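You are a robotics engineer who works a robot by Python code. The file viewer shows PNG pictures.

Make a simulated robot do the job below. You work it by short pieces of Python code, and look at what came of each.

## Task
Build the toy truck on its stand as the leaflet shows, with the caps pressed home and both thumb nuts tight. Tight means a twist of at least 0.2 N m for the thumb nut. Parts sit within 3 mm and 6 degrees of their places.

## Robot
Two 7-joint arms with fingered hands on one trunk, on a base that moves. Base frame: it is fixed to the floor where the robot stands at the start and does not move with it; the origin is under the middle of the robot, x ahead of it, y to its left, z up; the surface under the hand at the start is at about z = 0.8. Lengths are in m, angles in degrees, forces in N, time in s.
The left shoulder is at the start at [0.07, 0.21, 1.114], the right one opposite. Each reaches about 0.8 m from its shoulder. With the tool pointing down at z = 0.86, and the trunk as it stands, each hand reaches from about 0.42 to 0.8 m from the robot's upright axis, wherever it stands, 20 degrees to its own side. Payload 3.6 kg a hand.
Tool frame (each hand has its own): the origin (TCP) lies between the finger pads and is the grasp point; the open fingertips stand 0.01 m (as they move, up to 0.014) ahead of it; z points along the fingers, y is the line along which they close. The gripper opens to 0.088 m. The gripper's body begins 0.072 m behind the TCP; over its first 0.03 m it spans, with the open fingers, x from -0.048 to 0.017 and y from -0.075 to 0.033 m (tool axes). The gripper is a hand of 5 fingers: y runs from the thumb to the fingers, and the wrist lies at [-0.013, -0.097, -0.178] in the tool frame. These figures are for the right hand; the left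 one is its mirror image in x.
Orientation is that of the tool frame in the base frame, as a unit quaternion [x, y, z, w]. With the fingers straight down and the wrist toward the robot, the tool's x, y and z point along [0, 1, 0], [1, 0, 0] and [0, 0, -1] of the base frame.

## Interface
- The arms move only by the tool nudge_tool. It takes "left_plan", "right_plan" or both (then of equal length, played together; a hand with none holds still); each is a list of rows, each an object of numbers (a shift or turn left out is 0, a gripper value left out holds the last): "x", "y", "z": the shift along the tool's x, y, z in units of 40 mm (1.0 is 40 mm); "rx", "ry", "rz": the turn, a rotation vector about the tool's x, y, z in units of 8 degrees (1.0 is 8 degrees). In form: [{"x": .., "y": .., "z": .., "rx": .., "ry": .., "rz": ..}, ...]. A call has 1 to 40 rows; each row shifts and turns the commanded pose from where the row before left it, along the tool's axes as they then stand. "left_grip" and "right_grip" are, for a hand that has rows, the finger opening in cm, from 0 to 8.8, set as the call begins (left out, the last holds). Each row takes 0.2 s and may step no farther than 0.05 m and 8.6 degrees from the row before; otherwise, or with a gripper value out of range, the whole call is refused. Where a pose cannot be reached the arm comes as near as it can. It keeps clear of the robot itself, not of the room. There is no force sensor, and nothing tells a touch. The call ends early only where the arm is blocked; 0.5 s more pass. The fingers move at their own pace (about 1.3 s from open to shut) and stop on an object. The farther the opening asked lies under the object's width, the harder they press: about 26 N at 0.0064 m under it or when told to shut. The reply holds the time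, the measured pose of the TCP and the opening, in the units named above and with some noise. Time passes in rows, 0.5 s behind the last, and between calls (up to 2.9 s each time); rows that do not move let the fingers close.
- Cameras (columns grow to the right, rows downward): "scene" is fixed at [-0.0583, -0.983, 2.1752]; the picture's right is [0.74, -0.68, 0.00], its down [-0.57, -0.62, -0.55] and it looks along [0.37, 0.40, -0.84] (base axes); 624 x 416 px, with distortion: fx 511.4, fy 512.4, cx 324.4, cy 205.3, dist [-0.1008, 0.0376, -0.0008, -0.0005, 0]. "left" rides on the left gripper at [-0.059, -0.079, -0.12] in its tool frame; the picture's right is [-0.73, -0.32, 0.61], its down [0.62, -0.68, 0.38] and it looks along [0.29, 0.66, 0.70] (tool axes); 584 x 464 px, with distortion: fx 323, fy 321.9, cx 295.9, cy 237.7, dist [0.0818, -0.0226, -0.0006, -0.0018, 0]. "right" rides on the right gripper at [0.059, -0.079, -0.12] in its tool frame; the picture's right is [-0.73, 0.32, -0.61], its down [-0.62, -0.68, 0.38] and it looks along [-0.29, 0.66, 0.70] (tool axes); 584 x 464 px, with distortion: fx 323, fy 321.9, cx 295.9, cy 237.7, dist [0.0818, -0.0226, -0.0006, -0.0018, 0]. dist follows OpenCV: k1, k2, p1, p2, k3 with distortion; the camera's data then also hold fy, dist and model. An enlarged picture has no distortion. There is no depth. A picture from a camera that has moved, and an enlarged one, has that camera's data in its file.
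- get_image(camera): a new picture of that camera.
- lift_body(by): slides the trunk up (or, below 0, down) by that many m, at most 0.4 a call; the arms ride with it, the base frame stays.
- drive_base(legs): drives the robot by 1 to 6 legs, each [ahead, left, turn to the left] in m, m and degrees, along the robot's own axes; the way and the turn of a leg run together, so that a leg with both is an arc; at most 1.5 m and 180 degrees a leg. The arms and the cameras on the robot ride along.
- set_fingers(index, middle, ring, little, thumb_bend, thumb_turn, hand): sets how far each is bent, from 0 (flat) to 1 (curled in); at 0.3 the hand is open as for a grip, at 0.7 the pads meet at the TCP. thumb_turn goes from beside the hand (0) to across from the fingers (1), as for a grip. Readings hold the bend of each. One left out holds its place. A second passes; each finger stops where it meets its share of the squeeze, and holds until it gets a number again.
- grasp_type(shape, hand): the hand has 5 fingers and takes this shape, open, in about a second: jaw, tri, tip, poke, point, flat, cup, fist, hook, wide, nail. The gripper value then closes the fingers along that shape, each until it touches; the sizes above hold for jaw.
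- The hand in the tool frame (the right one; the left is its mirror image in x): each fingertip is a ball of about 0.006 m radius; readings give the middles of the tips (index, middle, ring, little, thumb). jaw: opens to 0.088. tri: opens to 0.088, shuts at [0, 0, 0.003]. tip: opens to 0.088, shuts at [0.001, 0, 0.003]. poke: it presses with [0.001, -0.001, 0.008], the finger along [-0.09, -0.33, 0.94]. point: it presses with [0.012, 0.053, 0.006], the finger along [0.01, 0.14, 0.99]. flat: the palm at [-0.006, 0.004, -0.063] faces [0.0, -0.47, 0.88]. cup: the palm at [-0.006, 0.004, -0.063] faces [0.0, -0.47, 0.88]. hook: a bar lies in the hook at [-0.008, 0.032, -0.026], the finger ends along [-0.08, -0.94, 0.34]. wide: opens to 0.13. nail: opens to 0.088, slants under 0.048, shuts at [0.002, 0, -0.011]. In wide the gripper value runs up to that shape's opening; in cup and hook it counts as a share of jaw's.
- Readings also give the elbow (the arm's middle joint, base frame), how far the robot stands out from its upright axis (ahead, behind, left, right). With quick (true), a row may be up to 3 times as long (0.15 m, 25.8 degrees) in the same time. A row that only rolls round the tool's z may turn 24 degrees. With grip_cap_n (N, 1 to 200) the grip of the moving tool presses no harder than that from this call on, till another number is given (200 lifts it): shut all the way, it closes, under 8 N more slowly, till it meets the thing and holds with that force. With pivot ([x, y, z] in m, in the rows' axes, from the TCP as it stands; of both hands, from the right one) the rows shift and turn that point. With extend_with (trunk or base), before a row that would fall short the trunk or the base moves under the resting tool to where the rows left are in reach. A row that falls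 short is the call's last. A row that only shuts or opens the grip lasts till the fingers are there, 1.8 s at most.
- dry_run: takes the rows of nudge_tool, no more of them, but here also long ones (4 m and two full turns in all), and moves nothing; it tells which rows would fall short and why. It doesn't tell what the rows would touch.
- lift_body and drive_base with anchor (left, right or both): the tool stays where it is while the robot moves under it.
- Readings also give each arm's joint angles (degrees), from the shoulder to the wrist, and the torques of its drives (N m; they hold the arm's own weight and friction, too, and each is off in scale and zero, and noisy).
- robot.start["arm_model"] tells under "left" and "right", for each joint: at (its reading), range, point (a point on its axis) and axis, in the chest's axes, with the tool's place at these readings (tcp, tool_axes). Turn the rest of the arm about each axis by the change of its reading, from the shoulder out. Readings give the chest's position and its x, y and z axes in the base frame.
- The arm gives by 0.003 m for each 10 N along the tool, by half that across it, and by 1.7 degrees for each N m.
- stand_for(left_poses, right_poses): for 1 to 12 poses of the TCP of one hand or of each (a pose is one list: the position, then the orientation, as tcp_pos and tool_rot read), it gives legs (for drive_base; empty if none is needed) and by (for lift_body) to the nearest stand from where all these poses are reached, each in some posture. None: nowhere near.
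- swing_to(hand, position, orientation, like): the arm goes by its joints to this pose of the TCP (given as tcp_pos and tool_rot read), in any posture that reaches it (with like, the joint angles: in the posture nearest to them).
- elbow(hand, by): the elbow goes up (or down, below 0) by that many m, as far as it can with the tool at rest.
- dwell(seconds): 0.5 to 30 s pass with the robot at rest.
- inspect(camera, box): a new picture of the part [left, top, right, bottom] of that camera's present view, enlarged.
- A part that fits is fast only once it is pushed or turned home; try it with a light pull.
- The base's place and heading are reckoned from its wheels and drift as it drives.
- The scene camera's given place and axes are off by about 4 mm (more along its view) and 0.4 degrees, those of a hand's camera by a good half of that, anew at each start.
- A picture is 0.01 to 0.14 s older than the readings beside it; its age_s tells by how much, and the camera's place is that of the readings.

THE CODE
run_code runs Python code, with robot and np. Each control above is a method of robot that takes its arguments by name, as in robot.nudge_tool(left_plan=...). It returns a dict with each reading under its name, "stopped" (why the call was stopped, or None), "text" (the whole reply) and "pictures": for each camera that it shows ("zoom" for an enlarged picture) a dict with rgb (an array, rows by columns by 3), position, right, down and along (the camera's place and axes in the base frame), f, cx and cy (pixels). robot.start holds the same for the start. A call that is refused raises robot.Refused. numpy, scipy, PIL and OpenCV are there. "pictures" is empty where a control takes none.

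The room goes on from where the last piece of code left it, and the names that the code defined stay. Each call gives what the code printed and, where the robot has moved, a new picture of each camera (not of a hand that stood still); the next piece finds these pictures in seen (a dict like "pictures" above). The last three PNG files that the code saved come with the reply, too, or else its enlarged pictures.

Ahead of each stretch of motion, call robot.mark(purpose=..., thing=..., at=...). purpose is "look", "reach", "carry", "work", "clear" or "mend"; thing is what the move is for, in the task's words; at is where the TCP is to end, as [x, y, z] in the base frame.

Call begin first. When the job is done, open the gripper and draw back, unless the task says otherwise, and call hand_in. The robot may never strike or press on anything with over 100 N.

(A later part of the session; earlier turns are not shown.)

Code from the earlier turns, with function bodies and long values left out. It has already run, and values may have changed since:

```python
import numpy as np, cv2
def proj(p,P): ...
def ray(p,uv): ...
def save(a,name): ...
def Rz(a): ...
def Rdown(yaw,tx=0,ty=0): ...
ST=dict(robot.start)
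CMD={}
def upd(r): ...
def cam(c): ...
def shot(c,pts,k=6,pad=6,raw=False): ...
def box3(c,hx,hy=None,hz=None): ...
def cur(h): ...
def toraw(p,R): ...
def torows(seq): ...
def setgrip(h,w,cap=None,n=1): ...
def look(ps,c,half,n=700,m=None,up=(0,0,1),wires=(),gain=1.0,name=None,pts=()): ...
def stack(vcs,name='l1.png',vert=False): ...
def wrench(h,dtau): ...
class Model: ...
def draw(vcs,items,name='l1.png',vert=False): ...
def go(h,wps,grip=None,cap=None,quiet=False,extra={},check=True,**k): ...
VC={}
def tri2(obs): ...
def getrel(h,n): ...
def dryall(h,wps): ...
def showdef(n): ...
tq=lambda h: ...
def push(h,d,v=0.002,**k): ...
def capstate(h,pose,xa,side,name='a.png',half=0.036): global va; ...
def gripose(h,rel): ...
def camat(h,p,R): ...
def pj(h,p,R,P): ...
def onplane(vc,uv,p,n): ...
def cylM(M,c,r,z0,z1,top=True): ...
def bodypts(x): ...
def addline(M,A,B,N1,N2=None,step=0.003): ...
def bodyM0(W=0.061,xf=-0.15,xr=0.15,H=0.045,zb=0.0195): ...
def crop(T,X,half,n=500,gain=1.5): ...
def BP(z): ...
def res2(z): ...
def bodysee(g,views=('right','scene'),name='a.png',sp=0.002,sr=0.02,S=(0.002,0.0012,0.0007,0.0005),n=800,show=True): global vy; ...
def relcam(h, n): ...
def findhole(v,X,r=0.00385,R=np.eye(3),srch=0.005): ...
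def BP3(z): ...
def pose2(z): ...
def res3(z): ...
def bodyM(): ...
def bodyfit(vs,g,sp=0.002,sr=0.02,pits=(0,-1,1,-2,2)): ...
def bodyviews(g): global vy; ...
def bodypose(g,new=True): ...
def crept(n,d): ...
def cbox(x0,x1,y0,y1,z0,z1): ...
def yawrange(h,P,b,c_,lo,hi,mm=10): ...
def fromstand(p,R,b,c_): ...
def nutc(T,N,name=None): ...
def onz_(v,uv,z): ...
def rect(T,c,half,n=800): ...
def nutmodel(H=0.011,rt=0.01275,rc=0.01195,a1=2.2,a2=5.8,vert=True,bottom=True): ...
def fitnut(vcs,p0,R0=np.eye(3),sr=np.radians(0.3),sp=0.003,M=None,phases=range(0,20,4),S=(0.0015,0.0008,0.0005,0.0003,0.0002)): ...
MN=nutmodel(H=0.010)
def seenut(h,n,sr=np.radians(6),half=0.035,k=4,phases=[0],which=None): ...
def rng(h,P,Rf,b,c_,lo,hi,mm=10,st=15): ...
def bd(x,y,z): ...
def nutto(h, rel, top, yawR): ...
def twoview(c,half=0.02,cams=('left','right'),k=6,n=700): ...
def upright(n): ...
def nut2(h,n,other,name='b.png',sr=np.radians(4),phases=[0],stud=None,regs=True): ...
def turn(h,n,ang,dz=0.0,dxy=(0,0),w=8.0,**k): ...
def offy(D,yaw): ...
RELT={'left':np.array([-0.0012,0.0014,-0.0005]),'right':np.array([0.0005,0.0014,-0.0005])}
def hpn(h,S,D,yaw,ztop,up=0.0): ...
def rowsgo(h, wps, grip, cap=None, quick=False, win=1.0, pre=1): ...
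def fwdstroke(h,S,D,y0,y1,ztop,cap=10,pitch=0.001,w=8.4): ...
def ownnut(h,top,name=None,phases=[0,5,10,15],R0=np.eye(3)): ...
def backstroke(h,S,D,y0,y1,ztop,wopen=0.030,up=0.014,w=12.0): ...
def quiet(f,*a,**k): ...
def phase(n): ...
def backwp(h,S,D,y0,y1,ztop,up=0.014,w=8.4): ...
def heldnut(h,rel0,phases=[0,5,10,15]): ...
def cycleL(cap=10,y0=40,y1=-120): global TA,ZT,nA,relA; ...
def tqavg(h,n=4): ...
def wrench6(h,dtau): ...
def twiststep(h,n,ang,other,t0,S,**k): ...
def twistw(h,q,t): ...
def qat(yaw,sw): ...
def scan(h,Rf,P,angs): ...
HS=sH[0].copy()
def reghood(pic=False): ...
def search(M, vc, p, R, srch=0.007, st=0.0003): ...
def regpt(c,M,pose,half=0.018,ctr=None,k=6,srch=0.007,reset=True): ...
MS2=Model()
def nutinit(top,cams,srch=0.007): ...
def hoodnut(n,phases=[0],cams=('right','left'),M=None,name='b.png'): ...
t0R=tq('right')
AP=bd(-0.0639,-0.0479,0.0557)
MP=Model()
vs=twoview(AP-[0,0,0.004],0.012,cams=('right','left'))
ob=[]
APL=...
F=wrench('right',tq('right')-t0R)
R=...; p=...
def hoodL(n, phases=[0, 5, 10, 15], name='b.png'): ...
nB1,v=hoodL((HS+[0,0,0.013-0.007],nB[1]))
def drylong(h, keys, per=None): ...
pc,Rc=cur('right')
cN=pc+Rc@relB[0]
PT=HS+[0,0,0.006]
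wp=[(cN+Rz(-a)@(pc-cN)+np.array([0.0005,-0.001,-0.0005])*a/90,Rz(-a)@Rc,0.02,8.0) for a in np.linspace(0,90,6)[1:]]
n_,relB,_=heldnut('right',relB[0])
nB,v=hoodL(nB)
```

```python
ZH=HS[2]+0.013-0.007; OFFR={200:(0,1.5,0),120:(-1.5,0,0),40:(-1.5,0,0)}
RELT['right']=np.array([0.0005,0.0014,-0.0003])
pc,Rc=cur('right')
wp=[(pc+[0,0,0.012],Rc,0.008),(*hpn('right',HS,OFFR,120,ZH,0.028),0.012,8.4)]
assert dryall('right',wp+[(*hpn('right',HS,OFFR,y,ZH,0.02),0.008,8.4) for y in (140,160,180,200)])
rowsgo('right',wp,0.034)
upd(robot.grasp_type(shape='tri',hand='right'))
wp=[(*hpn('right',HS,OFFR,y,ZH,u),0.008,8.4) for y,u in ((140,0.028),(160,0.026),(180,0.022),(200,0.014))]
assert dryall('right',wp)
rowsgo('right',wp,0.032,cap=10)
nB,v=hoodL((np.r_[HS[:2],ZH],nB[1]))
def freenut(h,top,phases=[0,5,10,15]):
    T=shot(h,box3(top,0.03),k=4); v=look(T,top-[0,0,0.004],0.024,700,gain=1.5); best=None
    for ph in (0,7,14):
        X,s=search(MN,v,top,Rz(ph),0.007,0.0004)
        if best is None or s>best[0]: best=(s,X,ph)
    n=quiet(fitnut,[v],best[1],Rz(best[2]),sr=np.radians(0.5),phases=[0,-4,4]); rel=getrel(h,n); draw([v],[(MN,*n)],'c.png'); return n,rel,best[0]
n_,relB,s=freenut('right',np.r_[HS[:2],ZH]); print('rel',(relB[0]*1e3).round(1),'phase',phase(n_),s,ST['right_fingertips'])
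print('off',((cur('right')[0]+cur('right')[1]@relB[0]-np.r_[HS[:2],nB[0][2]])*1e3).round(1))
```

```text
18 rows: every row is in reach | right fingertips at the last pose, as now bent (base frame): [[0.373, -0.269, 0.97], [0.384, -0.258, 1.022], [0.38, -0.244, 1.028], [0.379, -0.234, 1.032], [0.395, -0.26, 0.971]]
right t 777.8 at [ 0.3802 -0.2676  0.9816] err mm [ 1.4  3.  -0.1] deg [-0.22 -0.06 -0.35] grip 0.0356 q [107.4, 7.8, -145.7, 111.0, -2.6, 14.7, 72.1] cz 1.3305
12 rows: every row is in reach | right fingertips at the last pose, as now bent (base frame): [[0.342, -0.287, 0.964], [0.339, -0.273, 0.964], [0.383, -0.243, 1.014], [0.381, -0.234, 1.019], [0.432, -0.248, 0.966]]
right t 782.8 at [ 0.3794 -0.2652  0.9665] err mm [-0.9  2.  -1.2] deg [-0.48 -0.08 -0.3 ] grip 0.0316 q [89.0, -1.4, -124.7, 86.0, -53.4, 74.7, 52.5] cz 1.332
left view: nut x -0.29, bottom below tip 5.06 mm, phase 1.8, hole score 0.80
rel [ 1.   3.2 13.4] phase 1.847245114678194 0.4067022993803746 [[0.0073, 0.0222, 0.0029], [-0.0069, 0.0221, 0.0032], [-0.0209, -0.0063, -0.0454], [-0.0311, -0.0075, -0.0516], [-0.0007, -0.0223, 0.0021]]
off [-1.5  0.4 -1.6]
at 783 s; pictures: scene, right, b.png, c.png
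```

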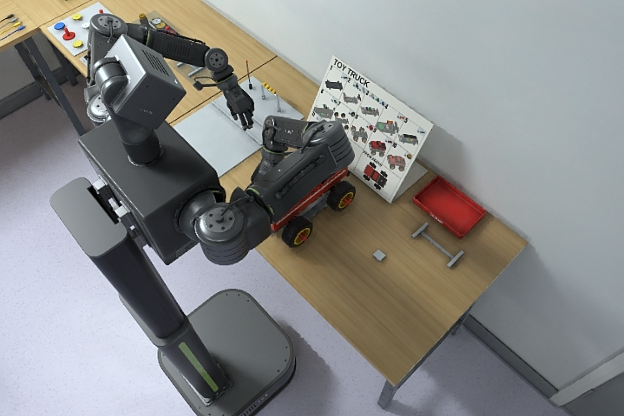

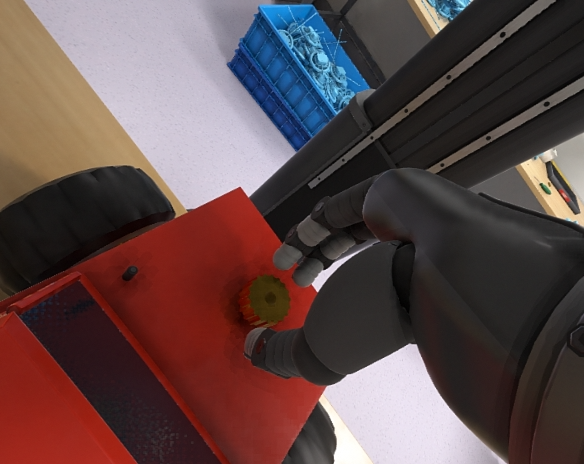

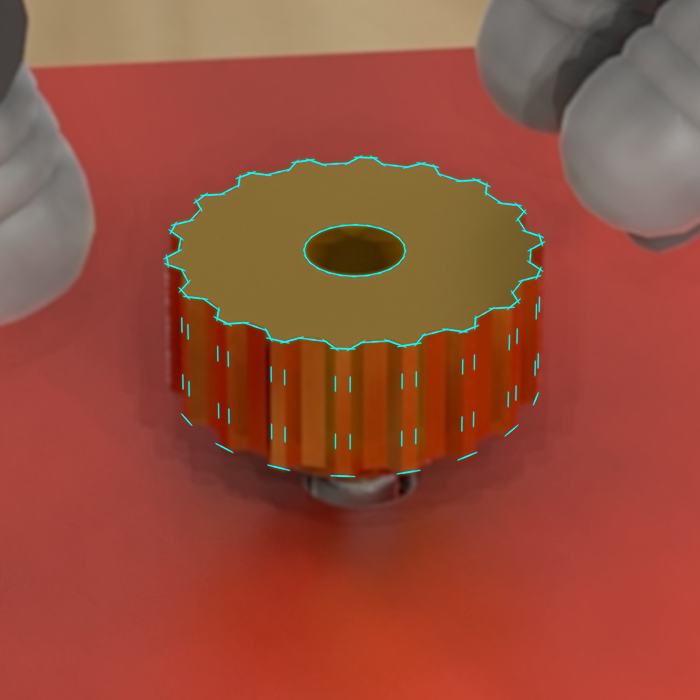

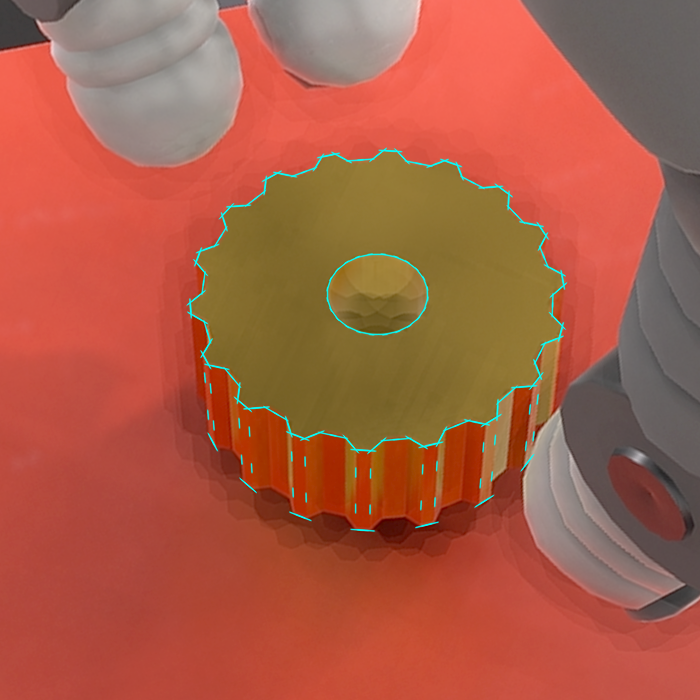

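```python
TB=97.7; phB=phase(n_)
RELT['right']=np.array([0.001,0.0014,-0.0003]); OFFR={200:(-1.5,0.4,0.3),120:(-0.5,-1.0,0.3),40:(-1.0,-0.5,0.3)}
# reference picture of the truck's near side for the left camera
def leftref():
    VC.pop(('left',tuple(cam('left')['position'])),None)
    c=bd(-0.11,0.0614,0.035); v=look(shot('left',box3(c,0.05,0.01,0.03),k=5),c,0.045,700,450,gain=1.3); return v
quiet(regpt,'left',MS2,(HS,np.eye(3)),ctr=HS-[0,0,0.007])
def hoodheight(name='b.png'):
    # gap in the left view between the nut's hole and the hood's far edge, in mm of height
    key=('left',tuple(cam('left')['position'])); VC.pop(key,None)
    top=np.r_[HS[:2],ZH]; T=shot('left',box3(top,0.04,0.07,0.03),k=6); v=look(T,top+[0,0,0.002],0.035,900,gain=1.3)
    uv,s=findhole(v,top,r=0.0034,srch=0.007)
    im=cv2.GaussianBlur(v['rgb'].astype(np.float32),(0,0),1.5); red=im[...,0]/(im[...,1]+1)
    e=proj(v,bd(-0.105,-0.0614,0.046)); ys=[]
    for u in range(int(uv[0])-90,int(uv[0])+90,6):
        lo=int(e[1])-70; col=red[max(lo,0):lo+140,u]; g=np.diff(col); k=g.argmax()
        if g[k]>0.05: ys.append((u,max(lo,0)+k+0.5))
    ys=np.array(ys); d=None
    if len(ys)>5:
        ye=np.median(ys[:,1]+0.035*(ys[:,0]-uv[0])); cv2.line(v['im'],(0,int(ye)),(900,int(ye)),(0,255,255),1); d=(uv[1]-ye)*0.07/900/0.86*1e3
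    cv2.circle(v['im'],(int(uv[0]),int(uv[1])),4,(0,255,255),1); save(v['im'],name); return d,s
h0=hoodheight(); print(h0)
go('right',[(*hpn('right',HS,OFFR,200,ZH),0.005)],win=1.0,check=False)
def strokeR(y0,y1,grip=True,cap=10):
    wp=[(*hpn('right',HS,OFFR,y,ZH-0.001*(y0-y)/360),0.008,8.4) for y in np.linspace(y0,y1,int(abs(y0-y1)/20)+1)[1:]]
    assert quiet(dryall,'right',wp)
    quiet(rowsgo,'right',wp,0.0,cap,pre=1 if grip else 0)
    n,rel,v=quiet(heldnut,'right',RELT['right']); q=ST['right_joint angles']; t=tq('right')
    print('yaw',y1,'rel',(rel[0]*1e3).round(1),'phase',round(phase(n),1),'w',ST['right_grip_width'],'q',q,'tq',t,'twist %.2f'%twistw('right',q,t[4:])[0]); return n,rel
n,rel=strokeR(200,120)
```

```text
(np.float64(15.372989195041267), np.float32(0.78762245))
right t 784.0 at [ 0.3782 -0.2657  0.9536] err mm [-0.4  2.1 -0.4] deg [-0.39 -0.15 -0.37] grip 0.0316 q [87.4, -1.9, -125.6, 84.8, -54.3, 73.8, 52.0] cz 1.3318
yaw 120 rel [0.8 1.7 0. ] phase 5.1 w 0.0181 q [89.7, 20.6, -128.9, 107.2, -62.4, 25.4, 118.0] tq [16.08  0.47  3.36 -0.46 -0.05 -0.11  0.16] twist 0.26
at 788 s; pictures: scene, right, b.png, c.png
```

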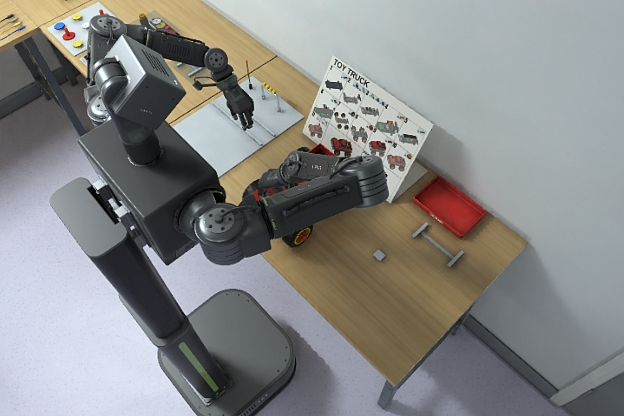

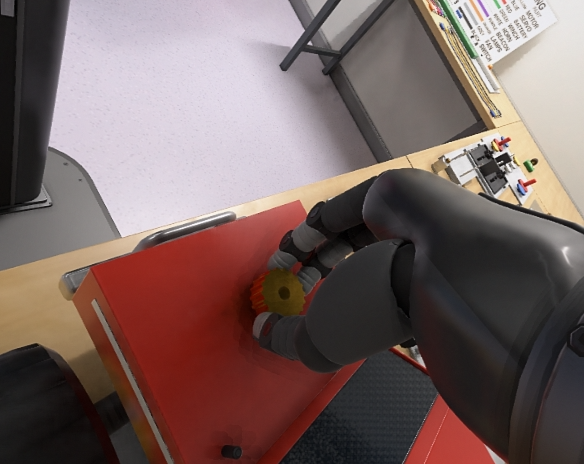

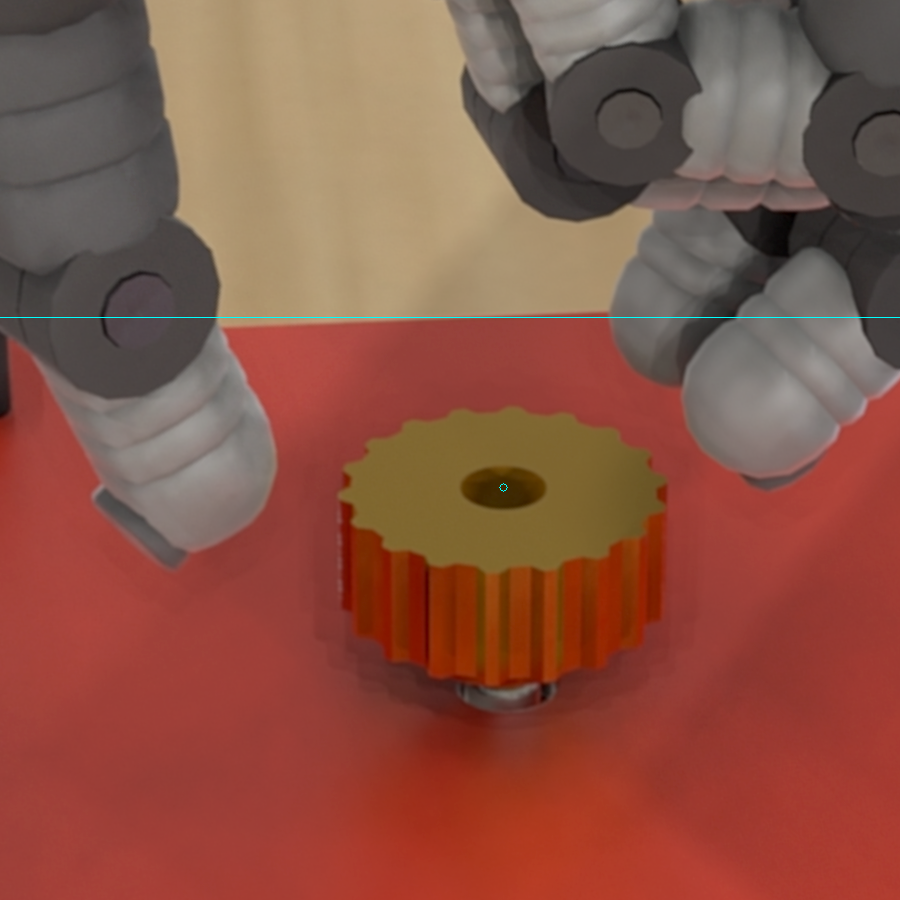

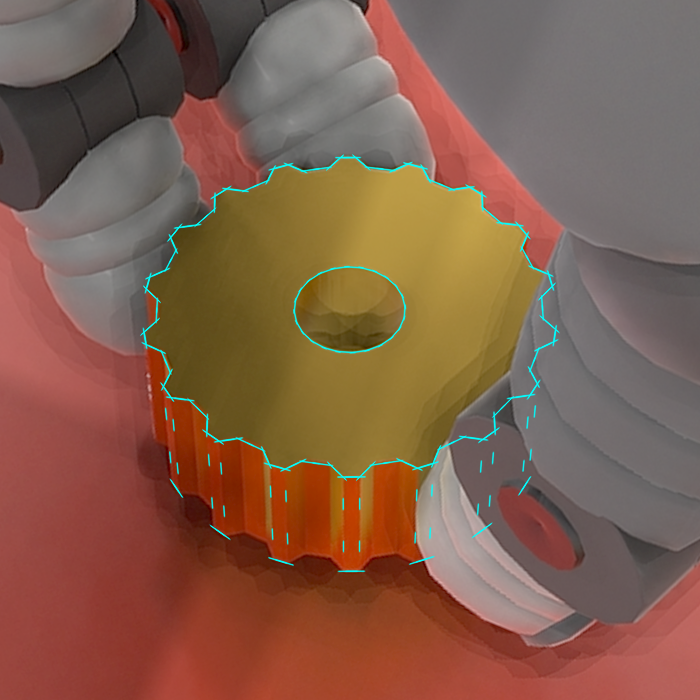

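```python
ZH-=0.00022
n,rel=strokeR(120,40,grip=False); ZH-=0.00022
def turned(ph0,ph1,ang,lo=-6): 
    creep=(ph1-ph0+ang-lo)%20+lo; return ang-creep
d=turned(phB,phase(n),160); TB+=d; phB=phase(n); print('turned',round(d,1),'total',round(TB))
def backR(y0=40,y1=200):
    wp=backwp('right',HS,OFFR,y0,y1,ZH,up=0.010)
    if not quiet(dryall,'right',wp): print('return not in reach'); return None
    quiet(rowsgo,'right',wp,0.031)
    n,rel,s=quiet(freenut,'right',np.r_[HS[:2],ZH]); hh=hoodheight(); q=ST['right_joint angles']; t=tq('right')
    print('  back: t',ST['t'],'rel',(rel[0]*1e3).round(1),'phase',round(phase(n),1),'sunk',None if hh[0] is None else round(hh[0]-h0[0],2),'q',q,'twist %.2f'%twistw('right',q,t[4:])[0]); return n,rel
r_=backR()
```

```text
yaw 40 rel [1.3 0.7 0.2] phase 4.2 w 0.0184 q [82.0, 21.0, -128.3, 128.3, 14.5, -63.0, 97.3] tq [12.5   0.05  2.95  0.73 -0.33 -0.43  0.02] twist 0.05
turned 157.6 total 255
  back: t 796.5 rel [0.7 1.  0. ] phase 4.5 sunk 0.34 q [87.8, -1.8, -125.7, 85.1, -54.0, 73.8, 51.9] twist 0.01
at 796 s; pictures: scene, right, c.png, b.png
```

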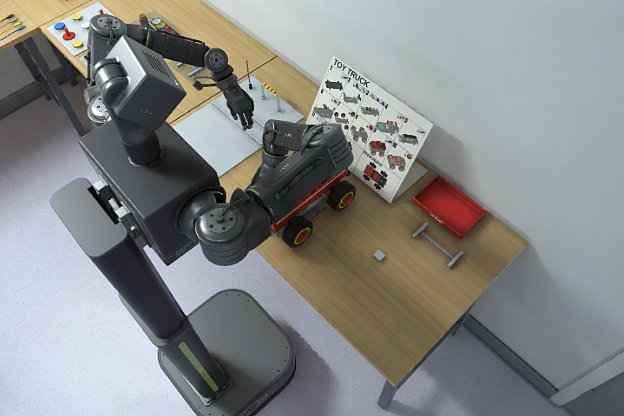

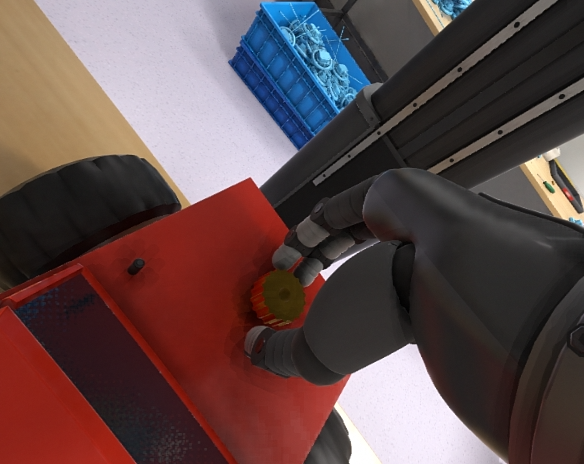

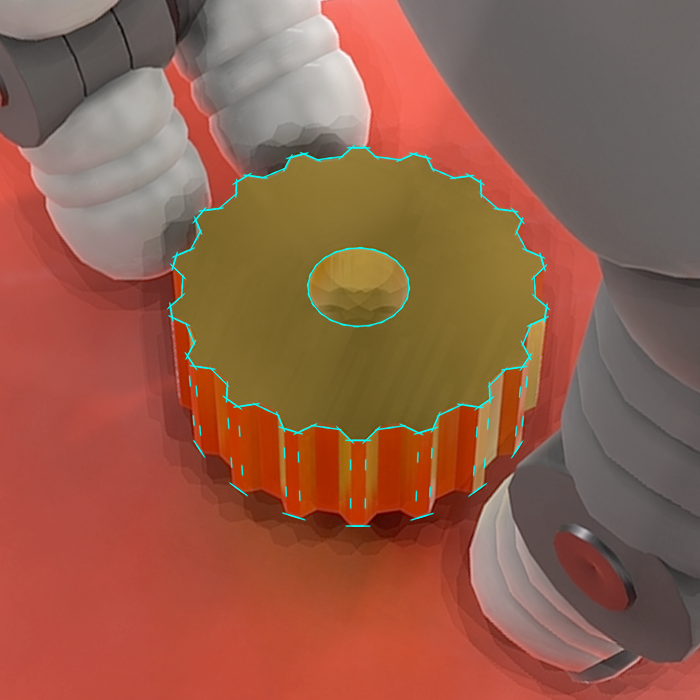

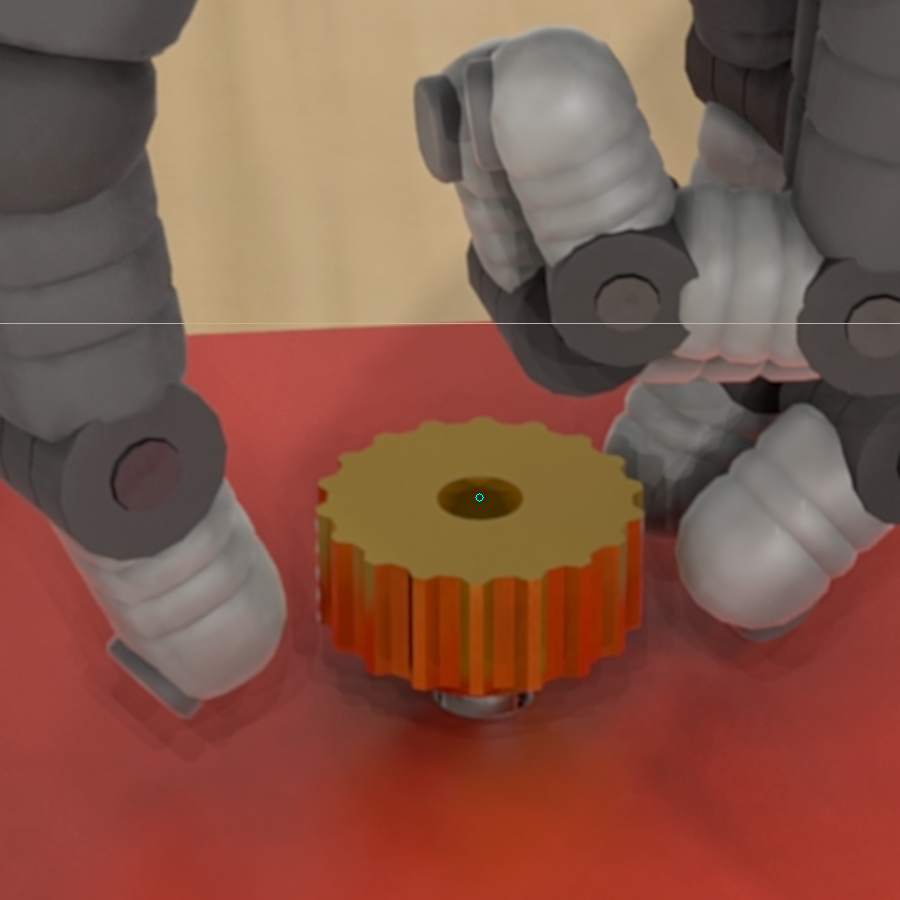

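```python
def cycleR():
    global ZH,TB,phB
    n,rel=strokeR(200,40); ZH-=0.00043
    d=turned(phB,phase(n),160); TB+=d; phB=phase(n); print('  turned',round(d,1),'total',round(TB))
    if ST['right_grip_width']<0.015 or np.linalg.norm(rel[0]-RELT['right'])>0.004: print('grip changed'); return False
    r_=backR()
    if r_ is None: return False
    phB=phase(r_[0]); return np.linalg.norm(r_[1][0]-RELT['right'])<0.003
for i in range(4):
    if not cycleR(): print('check'); break
```

```text
yaw 40 rel [0.3 0.5 0.3] phase 5.4 w 0.0181 q [81.0, 21.2, -127.8, 128.2, 14.0, -63.9, 96.5] tq [12.21  0.25  2.74  1.39 -0.21 -0.55  0.04] twist 0.11
  turned 158.8 total 414
  back: t 808.4 rel [0.8 0.1 1.1] phase 5.5 sunk 0.9 q [88.1, -1.8, -125.8, 85.5, -53.8, 73.6, 52.0] twist -0.03
yaw 40 rel [0.7 1.  0.7] phase 7.5 w 0.0196 q [82.0, 21.1, -128.2, 128.4, 14.5, -63.2, 96.7] tq [11.71  0.85  1.92  0.42  0.11 -0.87 -0.06] twist 0.08
  turned 158.0 total 572
  back: t 819.6 rel [-0.2  1.7  0.1] phase 7.7 sunk 1.39 q [88.0, -1.7, -125.6, 85.3, -53.7, 74.0, 51.7] twist 0.10
yaw 40 rel [0.8 1.3 1.1] phase 8.6 w 0.0191 q [81.6, 21.1, -128.5, 128.0, 13.8, -62.9, 97.2] tq [13.5   0.7   2.63  0.03 -0.31 -0.96 -0.04] twist 0.07
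  turned 159.1 total 731
  back: t 831.2 rel [-0.3  1.2  1.3] phase 8.8 sunk 1.81 q [88.9, -1.7, -125.9, 85.9, -52.9, 73.7, 51.5] twist -0.04
yaw 40 rel [1.  1.5 1.8] phase 12.9 w 0.0182 q [82.7, 21.2, -128.2, 129.2, 15.0, -63.4, 96.7] tq [11.57  0.43  1.76  0.83  0.15 -0.72 -0.09] twist 0.03
  turned 155.9 total 887
  back: t 842.6 rel [-0.3  1.6  2.4] phase 12.8 sunk 2.26 q [90.8, -1.5, -125.8, 87.2, -51.5, 73.6, 51.5] twist 0.12
at 843 s; pictures: scene, c.png, b.png
```

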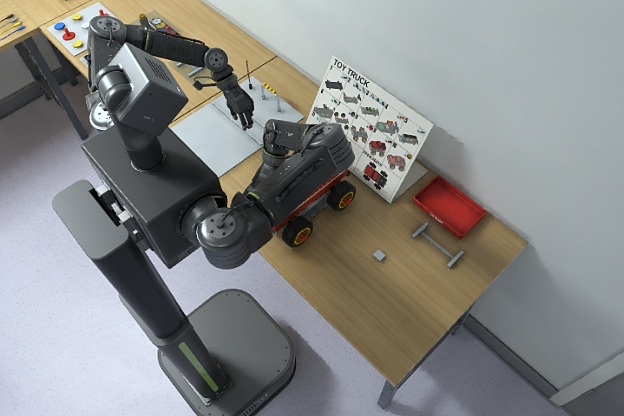

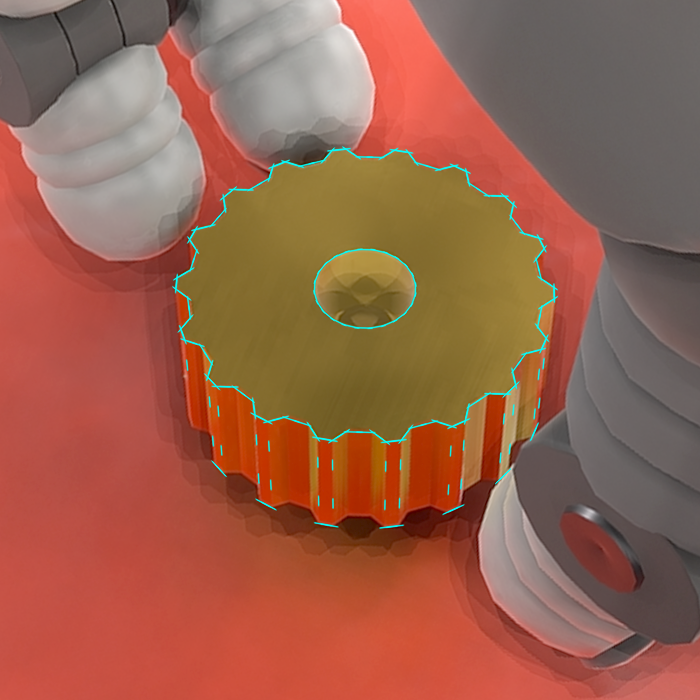

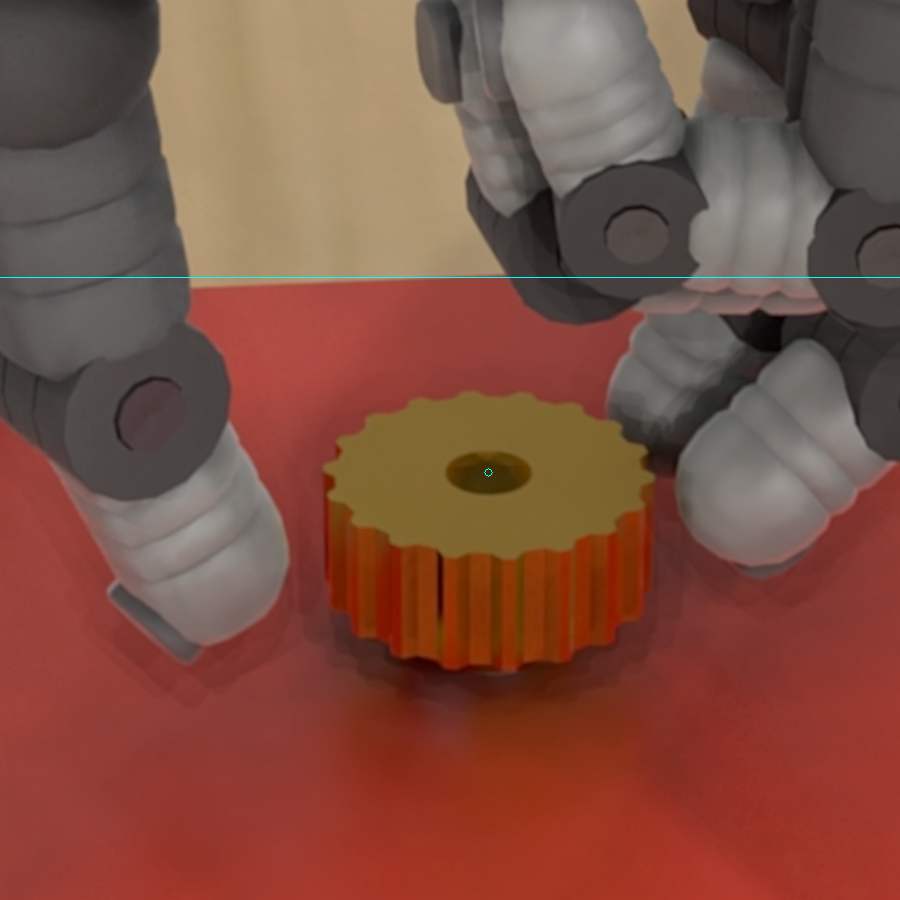

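```python
ZH-=0.0022
go('right',[(*hpn('right',HS,OFFR,200,ZH),0.003)],win=1.0,check=False,quiet=True)
for i in range(3):
    if not cycleR(): print('check'); break
```

```text
yaw 40 rel [0.7 0.2 0.6] phase 14.5 w 0.017 q [86.4, 19.8, -129.9, 130.2, 16.2, -62.5, 100.1] tq [13.26  1.5   2.17 -0.68 -0.17 -1.32 -0.09] twist 0.08
  turned 158.3 total 1045
  back: t 854.8 rel [-0.9  0.7  0.5] phase 14.1 sunk 2.62 q [90.6, -1.7, -126.3, 87.1, -51.4, 73.1, 51.4] twist -0.05
yaw 40 rel [1.  1.4 0.2] phase 19.7 w 0.0185 q [86.9, 20.1, -129.3, 131.1, 16.9, -63.2, 99.3] tq [13.18  0.57  2.   -0.08 -0.07 -1.13 -0.05] twist 0.11
  turned 154.3 total 1200
  back: t 866.3 rel [-0.1  1.1 -0. ] phase 19.9 sunk 3.12 q [95.3, -5.1, -131.8, 87.3, -44.1, 69.2, 47.7] twist 0.01
yaw 40 rel [1.2 0.4 0.6] phase 3.5 w 0.0176 q [85.1, 21.4, -127.9, 130.9, 16.6, -63.5, 97.9] tq [13.09  1.05  2.57  0.24 -0.29 -0.93 -0.04] twist 0.07
  turned 156.4 total 1356
  back: t 877.5 rel [-0.7  0.7  0.9] phase 3.9 sunk 3.48 q [95.3, -5.1, -132.1, 87.3, -44.0, 68.9, 47.5] twist 0.03
at 878 s; pictures: scene, right, c.png, b.png
```

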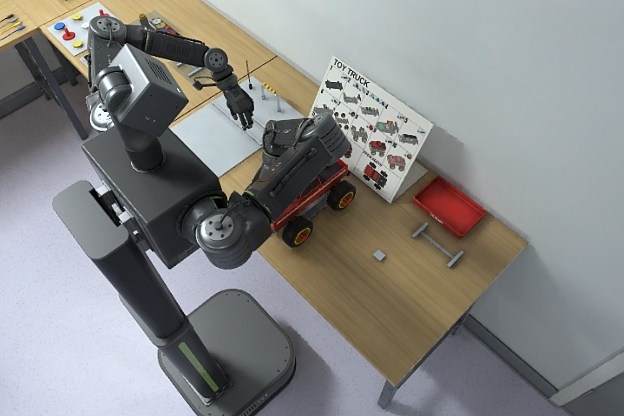

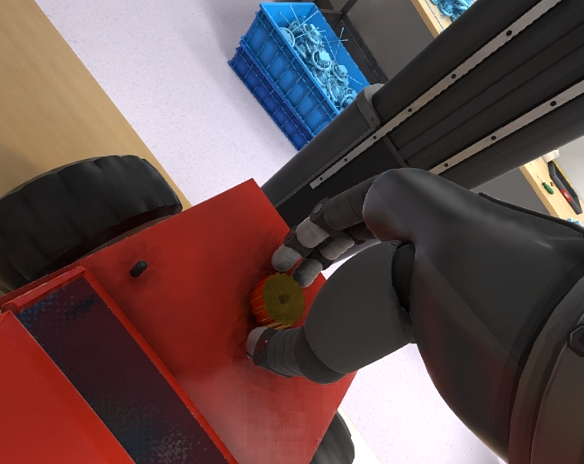

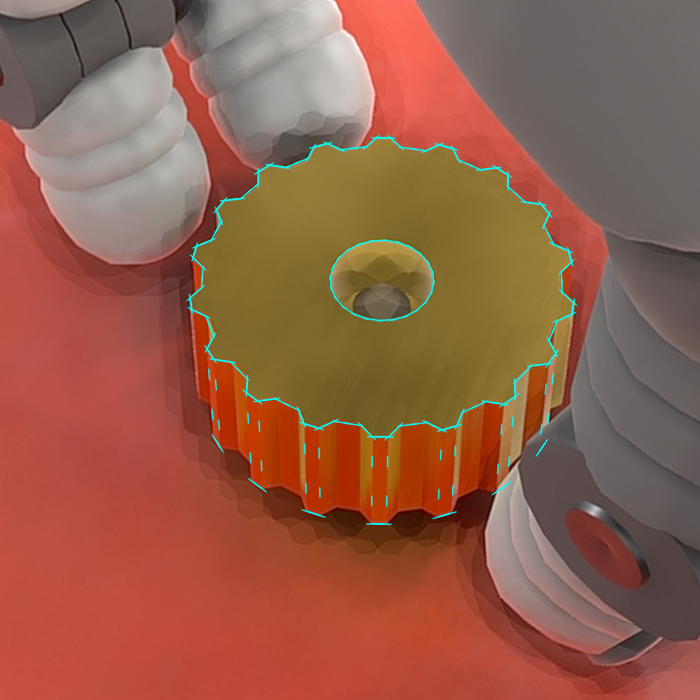

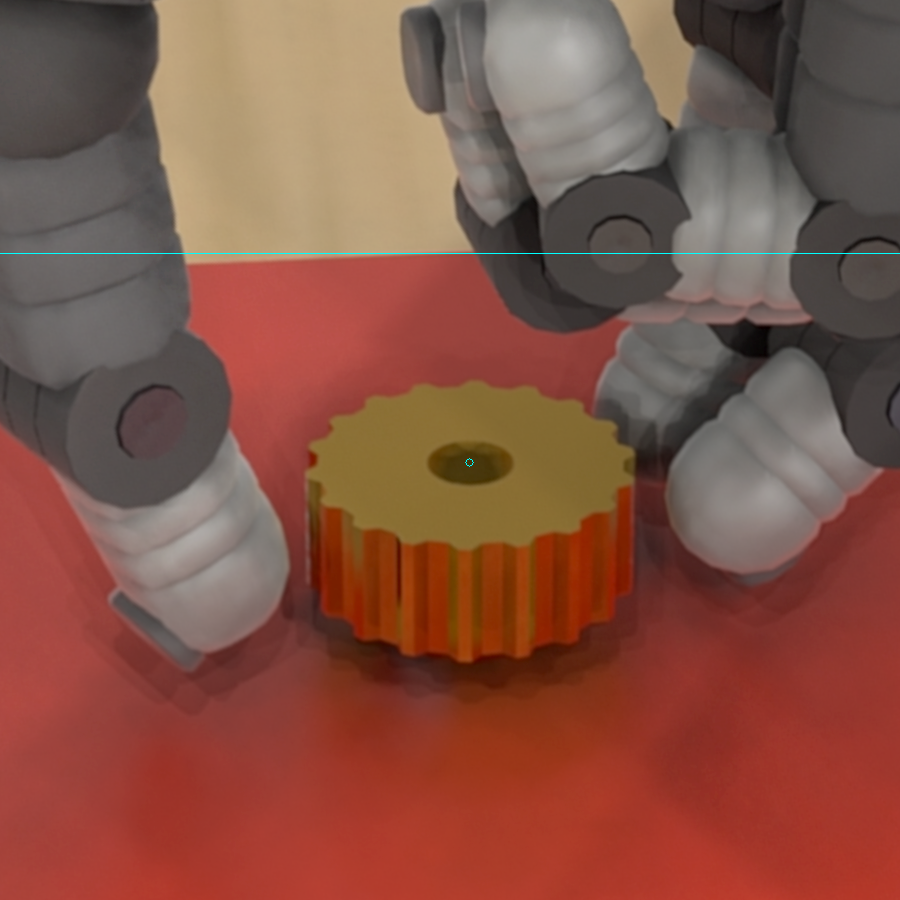

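```python
n,rel,s=quiet(freenut,'right',np.r_[HS[:2],ZH]); RELT['right']=np.array([0.001,0.0014,-0.0008])
pc,Rc=cur('right'); d=Rc@(rel[0]-RELT['right']); print((d*1e3).round(1))
go('right',[(pc+d,Rc,0.003)],win=1.0,check=False,quiet=True)
sh=cur('right')[0]-hpn('right',HS,OFFR,200,ZH)[0]; print('shift',(sh*1e3).round(1))
OFFR={200:tuple(np.array(OFFR[200])+sh*1e3),120:tuple(np.array(OFFR[120])+sh*1e3*[0.5,0.5,1]),40:tuple(np.array(OFFR[40])+[0.3,-0.8,sh[2]*1e3])}
def stepR(y0,y1,grip=False):
    global ZH,TB,phB
    n,rel=strokeR(y0,y1,grip=grip,cap=200); ZH-=0.001*(y0-y1)/360
    d=turned(phB,phase(n),y0-y1,lo=-4); TB+=d; phB=phase(n)
    print('  turned',round(d,1),'total',round(TB),'tips',(np.array(ST['right_fingertips'])[[0,1,4]]*1e3).round(1).tolist()); return twistw('right',ST['right_joint angles'],tq('right')[4:])[0]
stepR(200,125,True)
```

```text
[ 0.1  1.9 -1.7]
shift [ 0.1  1.9 -1.2]
yaw 125 rel [ 3.6  1.1 -0.3] phase 10.1 w 0.0126 q [100.4, 12.2, -139.3, 107.2, -30.7, 21.0, 91.3] tq [14.46  0.39  1.14  0.74  0.15  1.13  0.29] twist 0.17
  turned 73.7 total 1430 tips [[8.6, 17.0, 4.1], [-8.2, 11.2, 1.6], [2.1, -12.5, 1.8]]
at 882 s; pictures: scene, right, c.png
```

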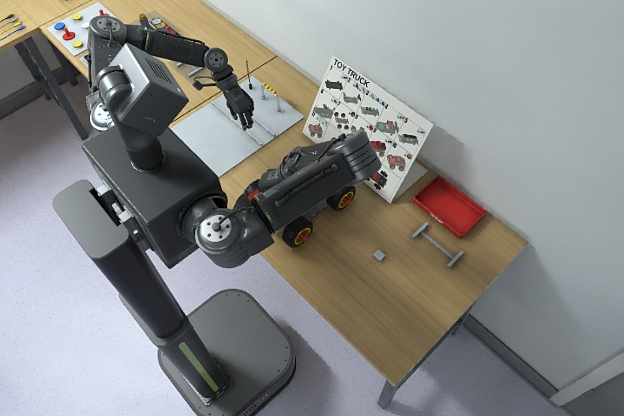

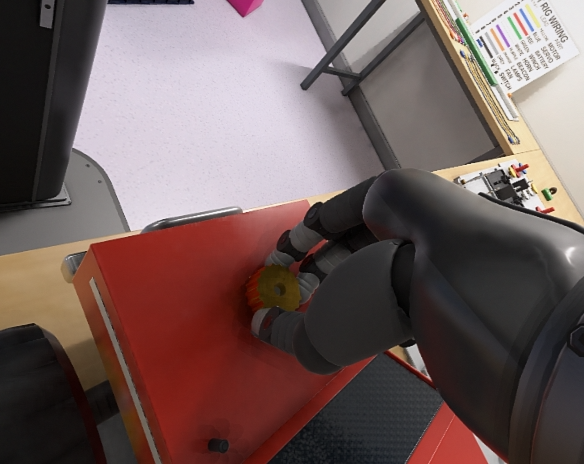

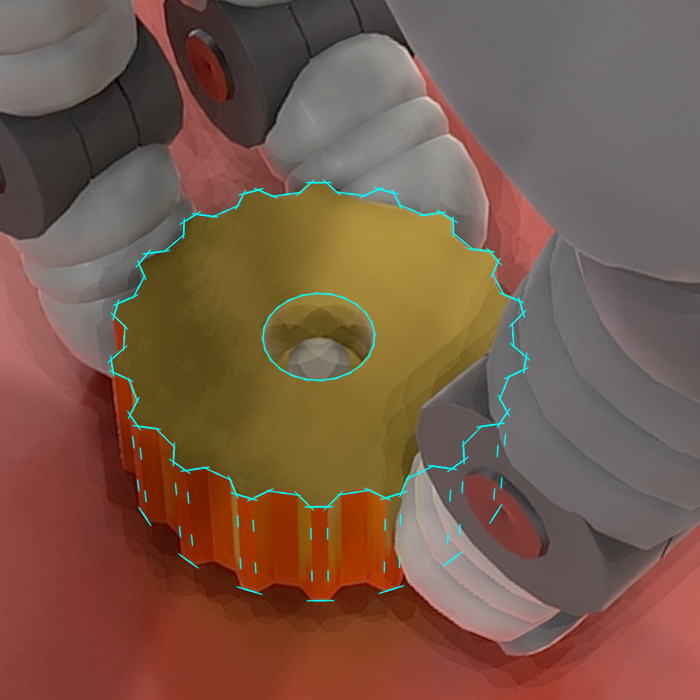

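```python
setgrip('right',0.031)
n,rel,s=quiet(freenut,'right',np.r_[HS[:2],ZH]); pc,Rc=cur('right'); d=Rc@(rel[0]-RELT['right']); print('rel',(rel[0]*1e3).round(1),'shift needed',(d*1e3).round(1),'phase',phase(n),tq('right'),twistw('right',ST['right_joint angles'],tq('right')[4:])[0])
o125=offy(OFFR,125)*1e3+d*1e3; print(o125, OFFR)
OFFR={200:OFFR[200],125:tuple(o125),40:OFFR[40]}
wp=[(*hpn('right',HS,OFFR,y,ZH,u),0.008,8.4) for y,u in ((140,0.006),(160,0.008),(180,0.006),(200,0.0))]
assert dryall('right',wp)
go('right',wp,win=1.0,check=False)
n,rel,s=quiet(freenut,'right',np.r_[HS[:2],ZH]); print('rel',(rel[0]*1e3).round(1),'phase',phase(n),tq('right'),twistw('right',ST['right_joint angles'],tq('right')[4:])[0],hoodheight()[0]-h0[0])
```

```text
right t 883.1 at [ 0.3804 -0.2691  0.9496] err mm [0.2 1.  3.1] deg [-0.08 -0.14 -0.09] grip 0.0323 q [100.4, 12.2, -139.4, 107.3, -30.7, 21.0, 91.3] cz 1.3124
  tips [[0.0078, 0.0205, 0.0033], [-0.0072, 0.0219, 0.0031], [-0.0212, -0.0054, -0.047], [-0.0301, -0.0071, -0.0533], [-0.0001, -0.0217, 0.0023]] bend [0.56, 0.56, 0.95, 0.97, 0.54, 1.0]
rel [ 1.4  2.5 -0.6] shift needed [-0.9  0.7 -0.2] phase 11.71420083435154 [15.09 -0.15  3.25 -0.36  0.11  0.03  0.1 ] 0.10426657975100165
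[-1.4383  0.774  -1.0584] {200: (np.float64(-1.4159596655494142), np.float64(2.269966887085739), np.float64(-0.8672650420805341)), 120: (np.float64(-0.4579798327747071), np.float64(-0.06501655645713056), np.float64(-0.8672650420805341)), 40: (np.float64(-0.7), np.float64(-1.3), np.float64(-0.8672650420805341))}
11 rows: every row is in reach | right fingertips at the last pose, as now bent (base frame): [[0.366, -0.278, 0.947], [0.36, -0.265, 0.947], [0.382, -0.243, 0.997], [0.38, -0.234, 1.003], [0.404, -0.258, 0.948]]
right t 885.6 at [ 0.3794 -0.2665  0.9506] err mm [ 0.7 -0.6  4.1] deg [-0.19  0.13 -0.37] grip 0.0324 q [88.2, 0.2, -122.2, 87.2, -55.2, 76.3, 54.0] cz 1.3084
rel [ 0.8  1.8 -0.3] phase 11.711579769127173 [14.6  -0.75  3.38 -1.06  0.2   0.45  0.06] -0.003946053793373868 3.5305646948983735
at 886 s; pictures: scene, right, c.png, b.png
```

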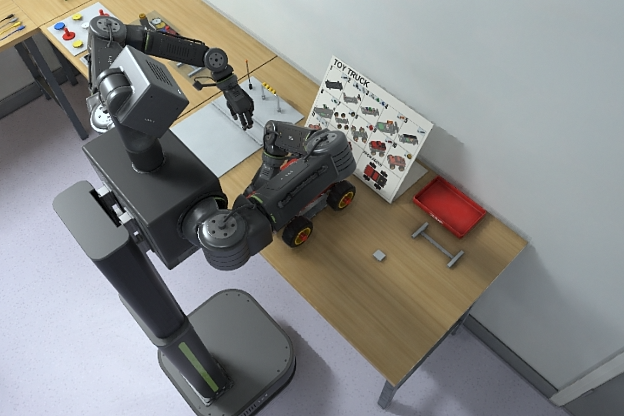

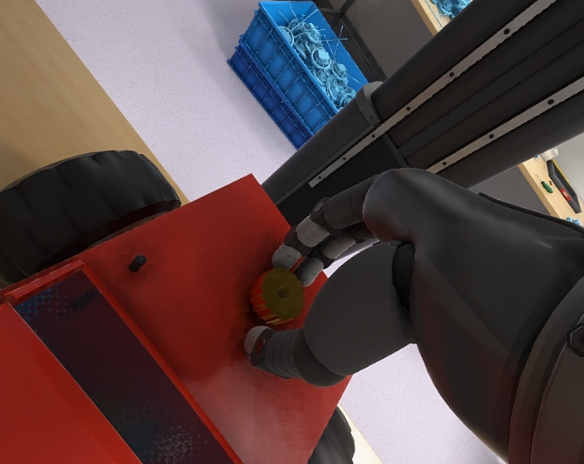

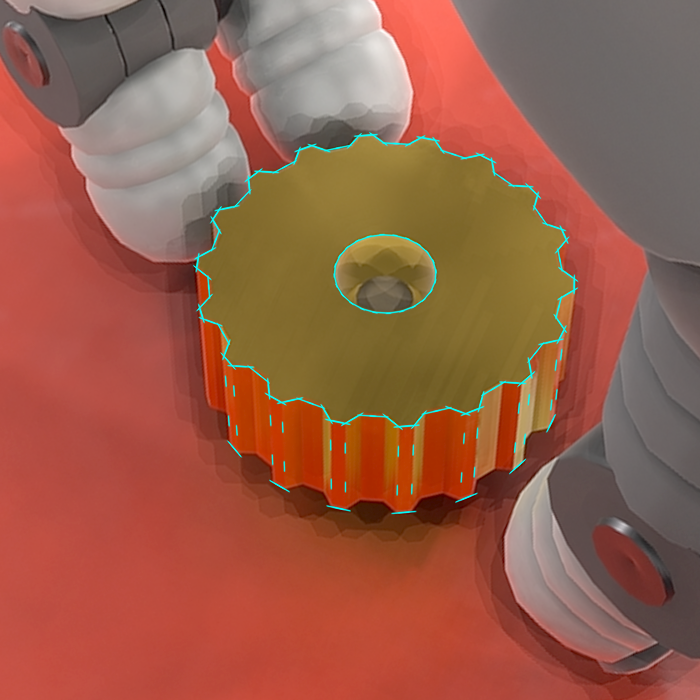

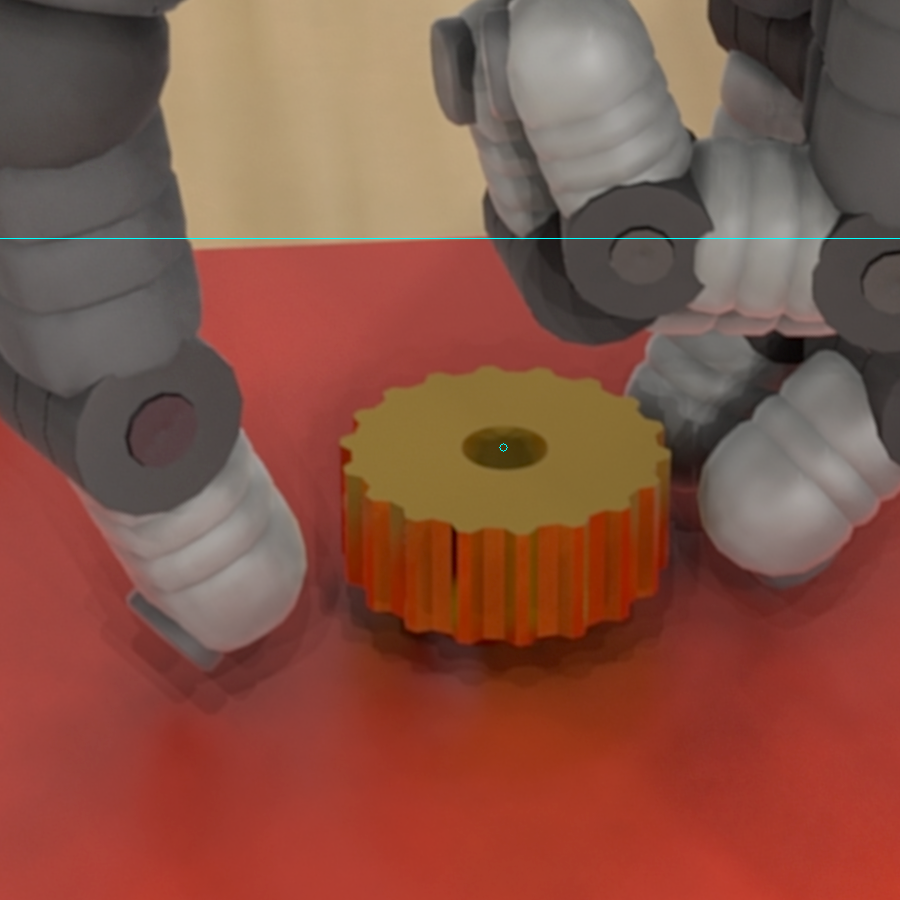

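```python
phB=phase(n); LOG=[]
def stepR(y0,y1,grip=False,cap=24):
    global ZH,TB,phB
    wp=[(*hpn('right',HS,OFFR,y1,ZH),0.008,8.0)]
    quiet(rowsgo,'right',wp,0.0,cap,pre=1 if grip else 0)
    n,rel,v=quiet(heldnut,'right',RELT['right']); q=ST['right_joint angles']; t=tq('right'); tw=twistw('right',q,t[4:])[0]
    d=turned(phB,phase(n),y0-y1,lo=-3); TB+=d; phB=phase(n); tips=np.array(ST['right_fingertips'])[[0,1,4]]
    print('yaw',y1,'turned',round(d,1),'total',round(TB),'twist %.2f'%tw,'rel',(rel[0]*1e3).round(1),'tq',t,'q6',q[5],'\n    tips',(tips*1e3).round(1).tolist())
    LOG.append((y1,d,tw,rel[0],tips)); return d,tw,rel[0],tips
y=200
for i in range(5):
    d,tw,r0,tips=stepR(y,y-15,grip=(i==0)); y-=15
    if tw>0.45 or np.linalg.norm(r0-RELT['right'])>0.0035 or tips[:2,1].min()<0.0105 or tips[2,1]>-0.011: print('stop'); break
```

```text
yaw 185 turned 5.2 total 1435 twist 0.15 rel [ 2.1  1.5 -0.3] tq [16.11 -0.32  4.06 -0.25  0.54  0.64  0.23] q6 69.9 
    tips [[11.3, 15.5, 3.3], [-8.8, 13.0, 3.0], [-0.7, -12.7, 1.7]]
yaw 170 turned 12.0 total 1447 twist 0.21 rel [ 3.2  0.3 -0.3] tq [16.51  0.36  2.87 -1.38 -0.02  1.07  0.35] q6 61.9 
    tips [[1.3, 15.8, 2.9], [-7.6, 12.4, 2.9], [1.7, -14.8, 1.9]]
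yaw 155 turned 7.5 total 1455 twist 0.11 rel [1.4 3.2 3.1] tq [14.72  0.3   2.64 -0.36  0.08  1.42  0.31] q6 55.1 
    tips [[13.7, 13.3, 2.8], [-7.1, 11.4, 3.1], [-6.0, -11.0, 1.2]]
stop
at 890 s; pictures: scene, right, c.png
```

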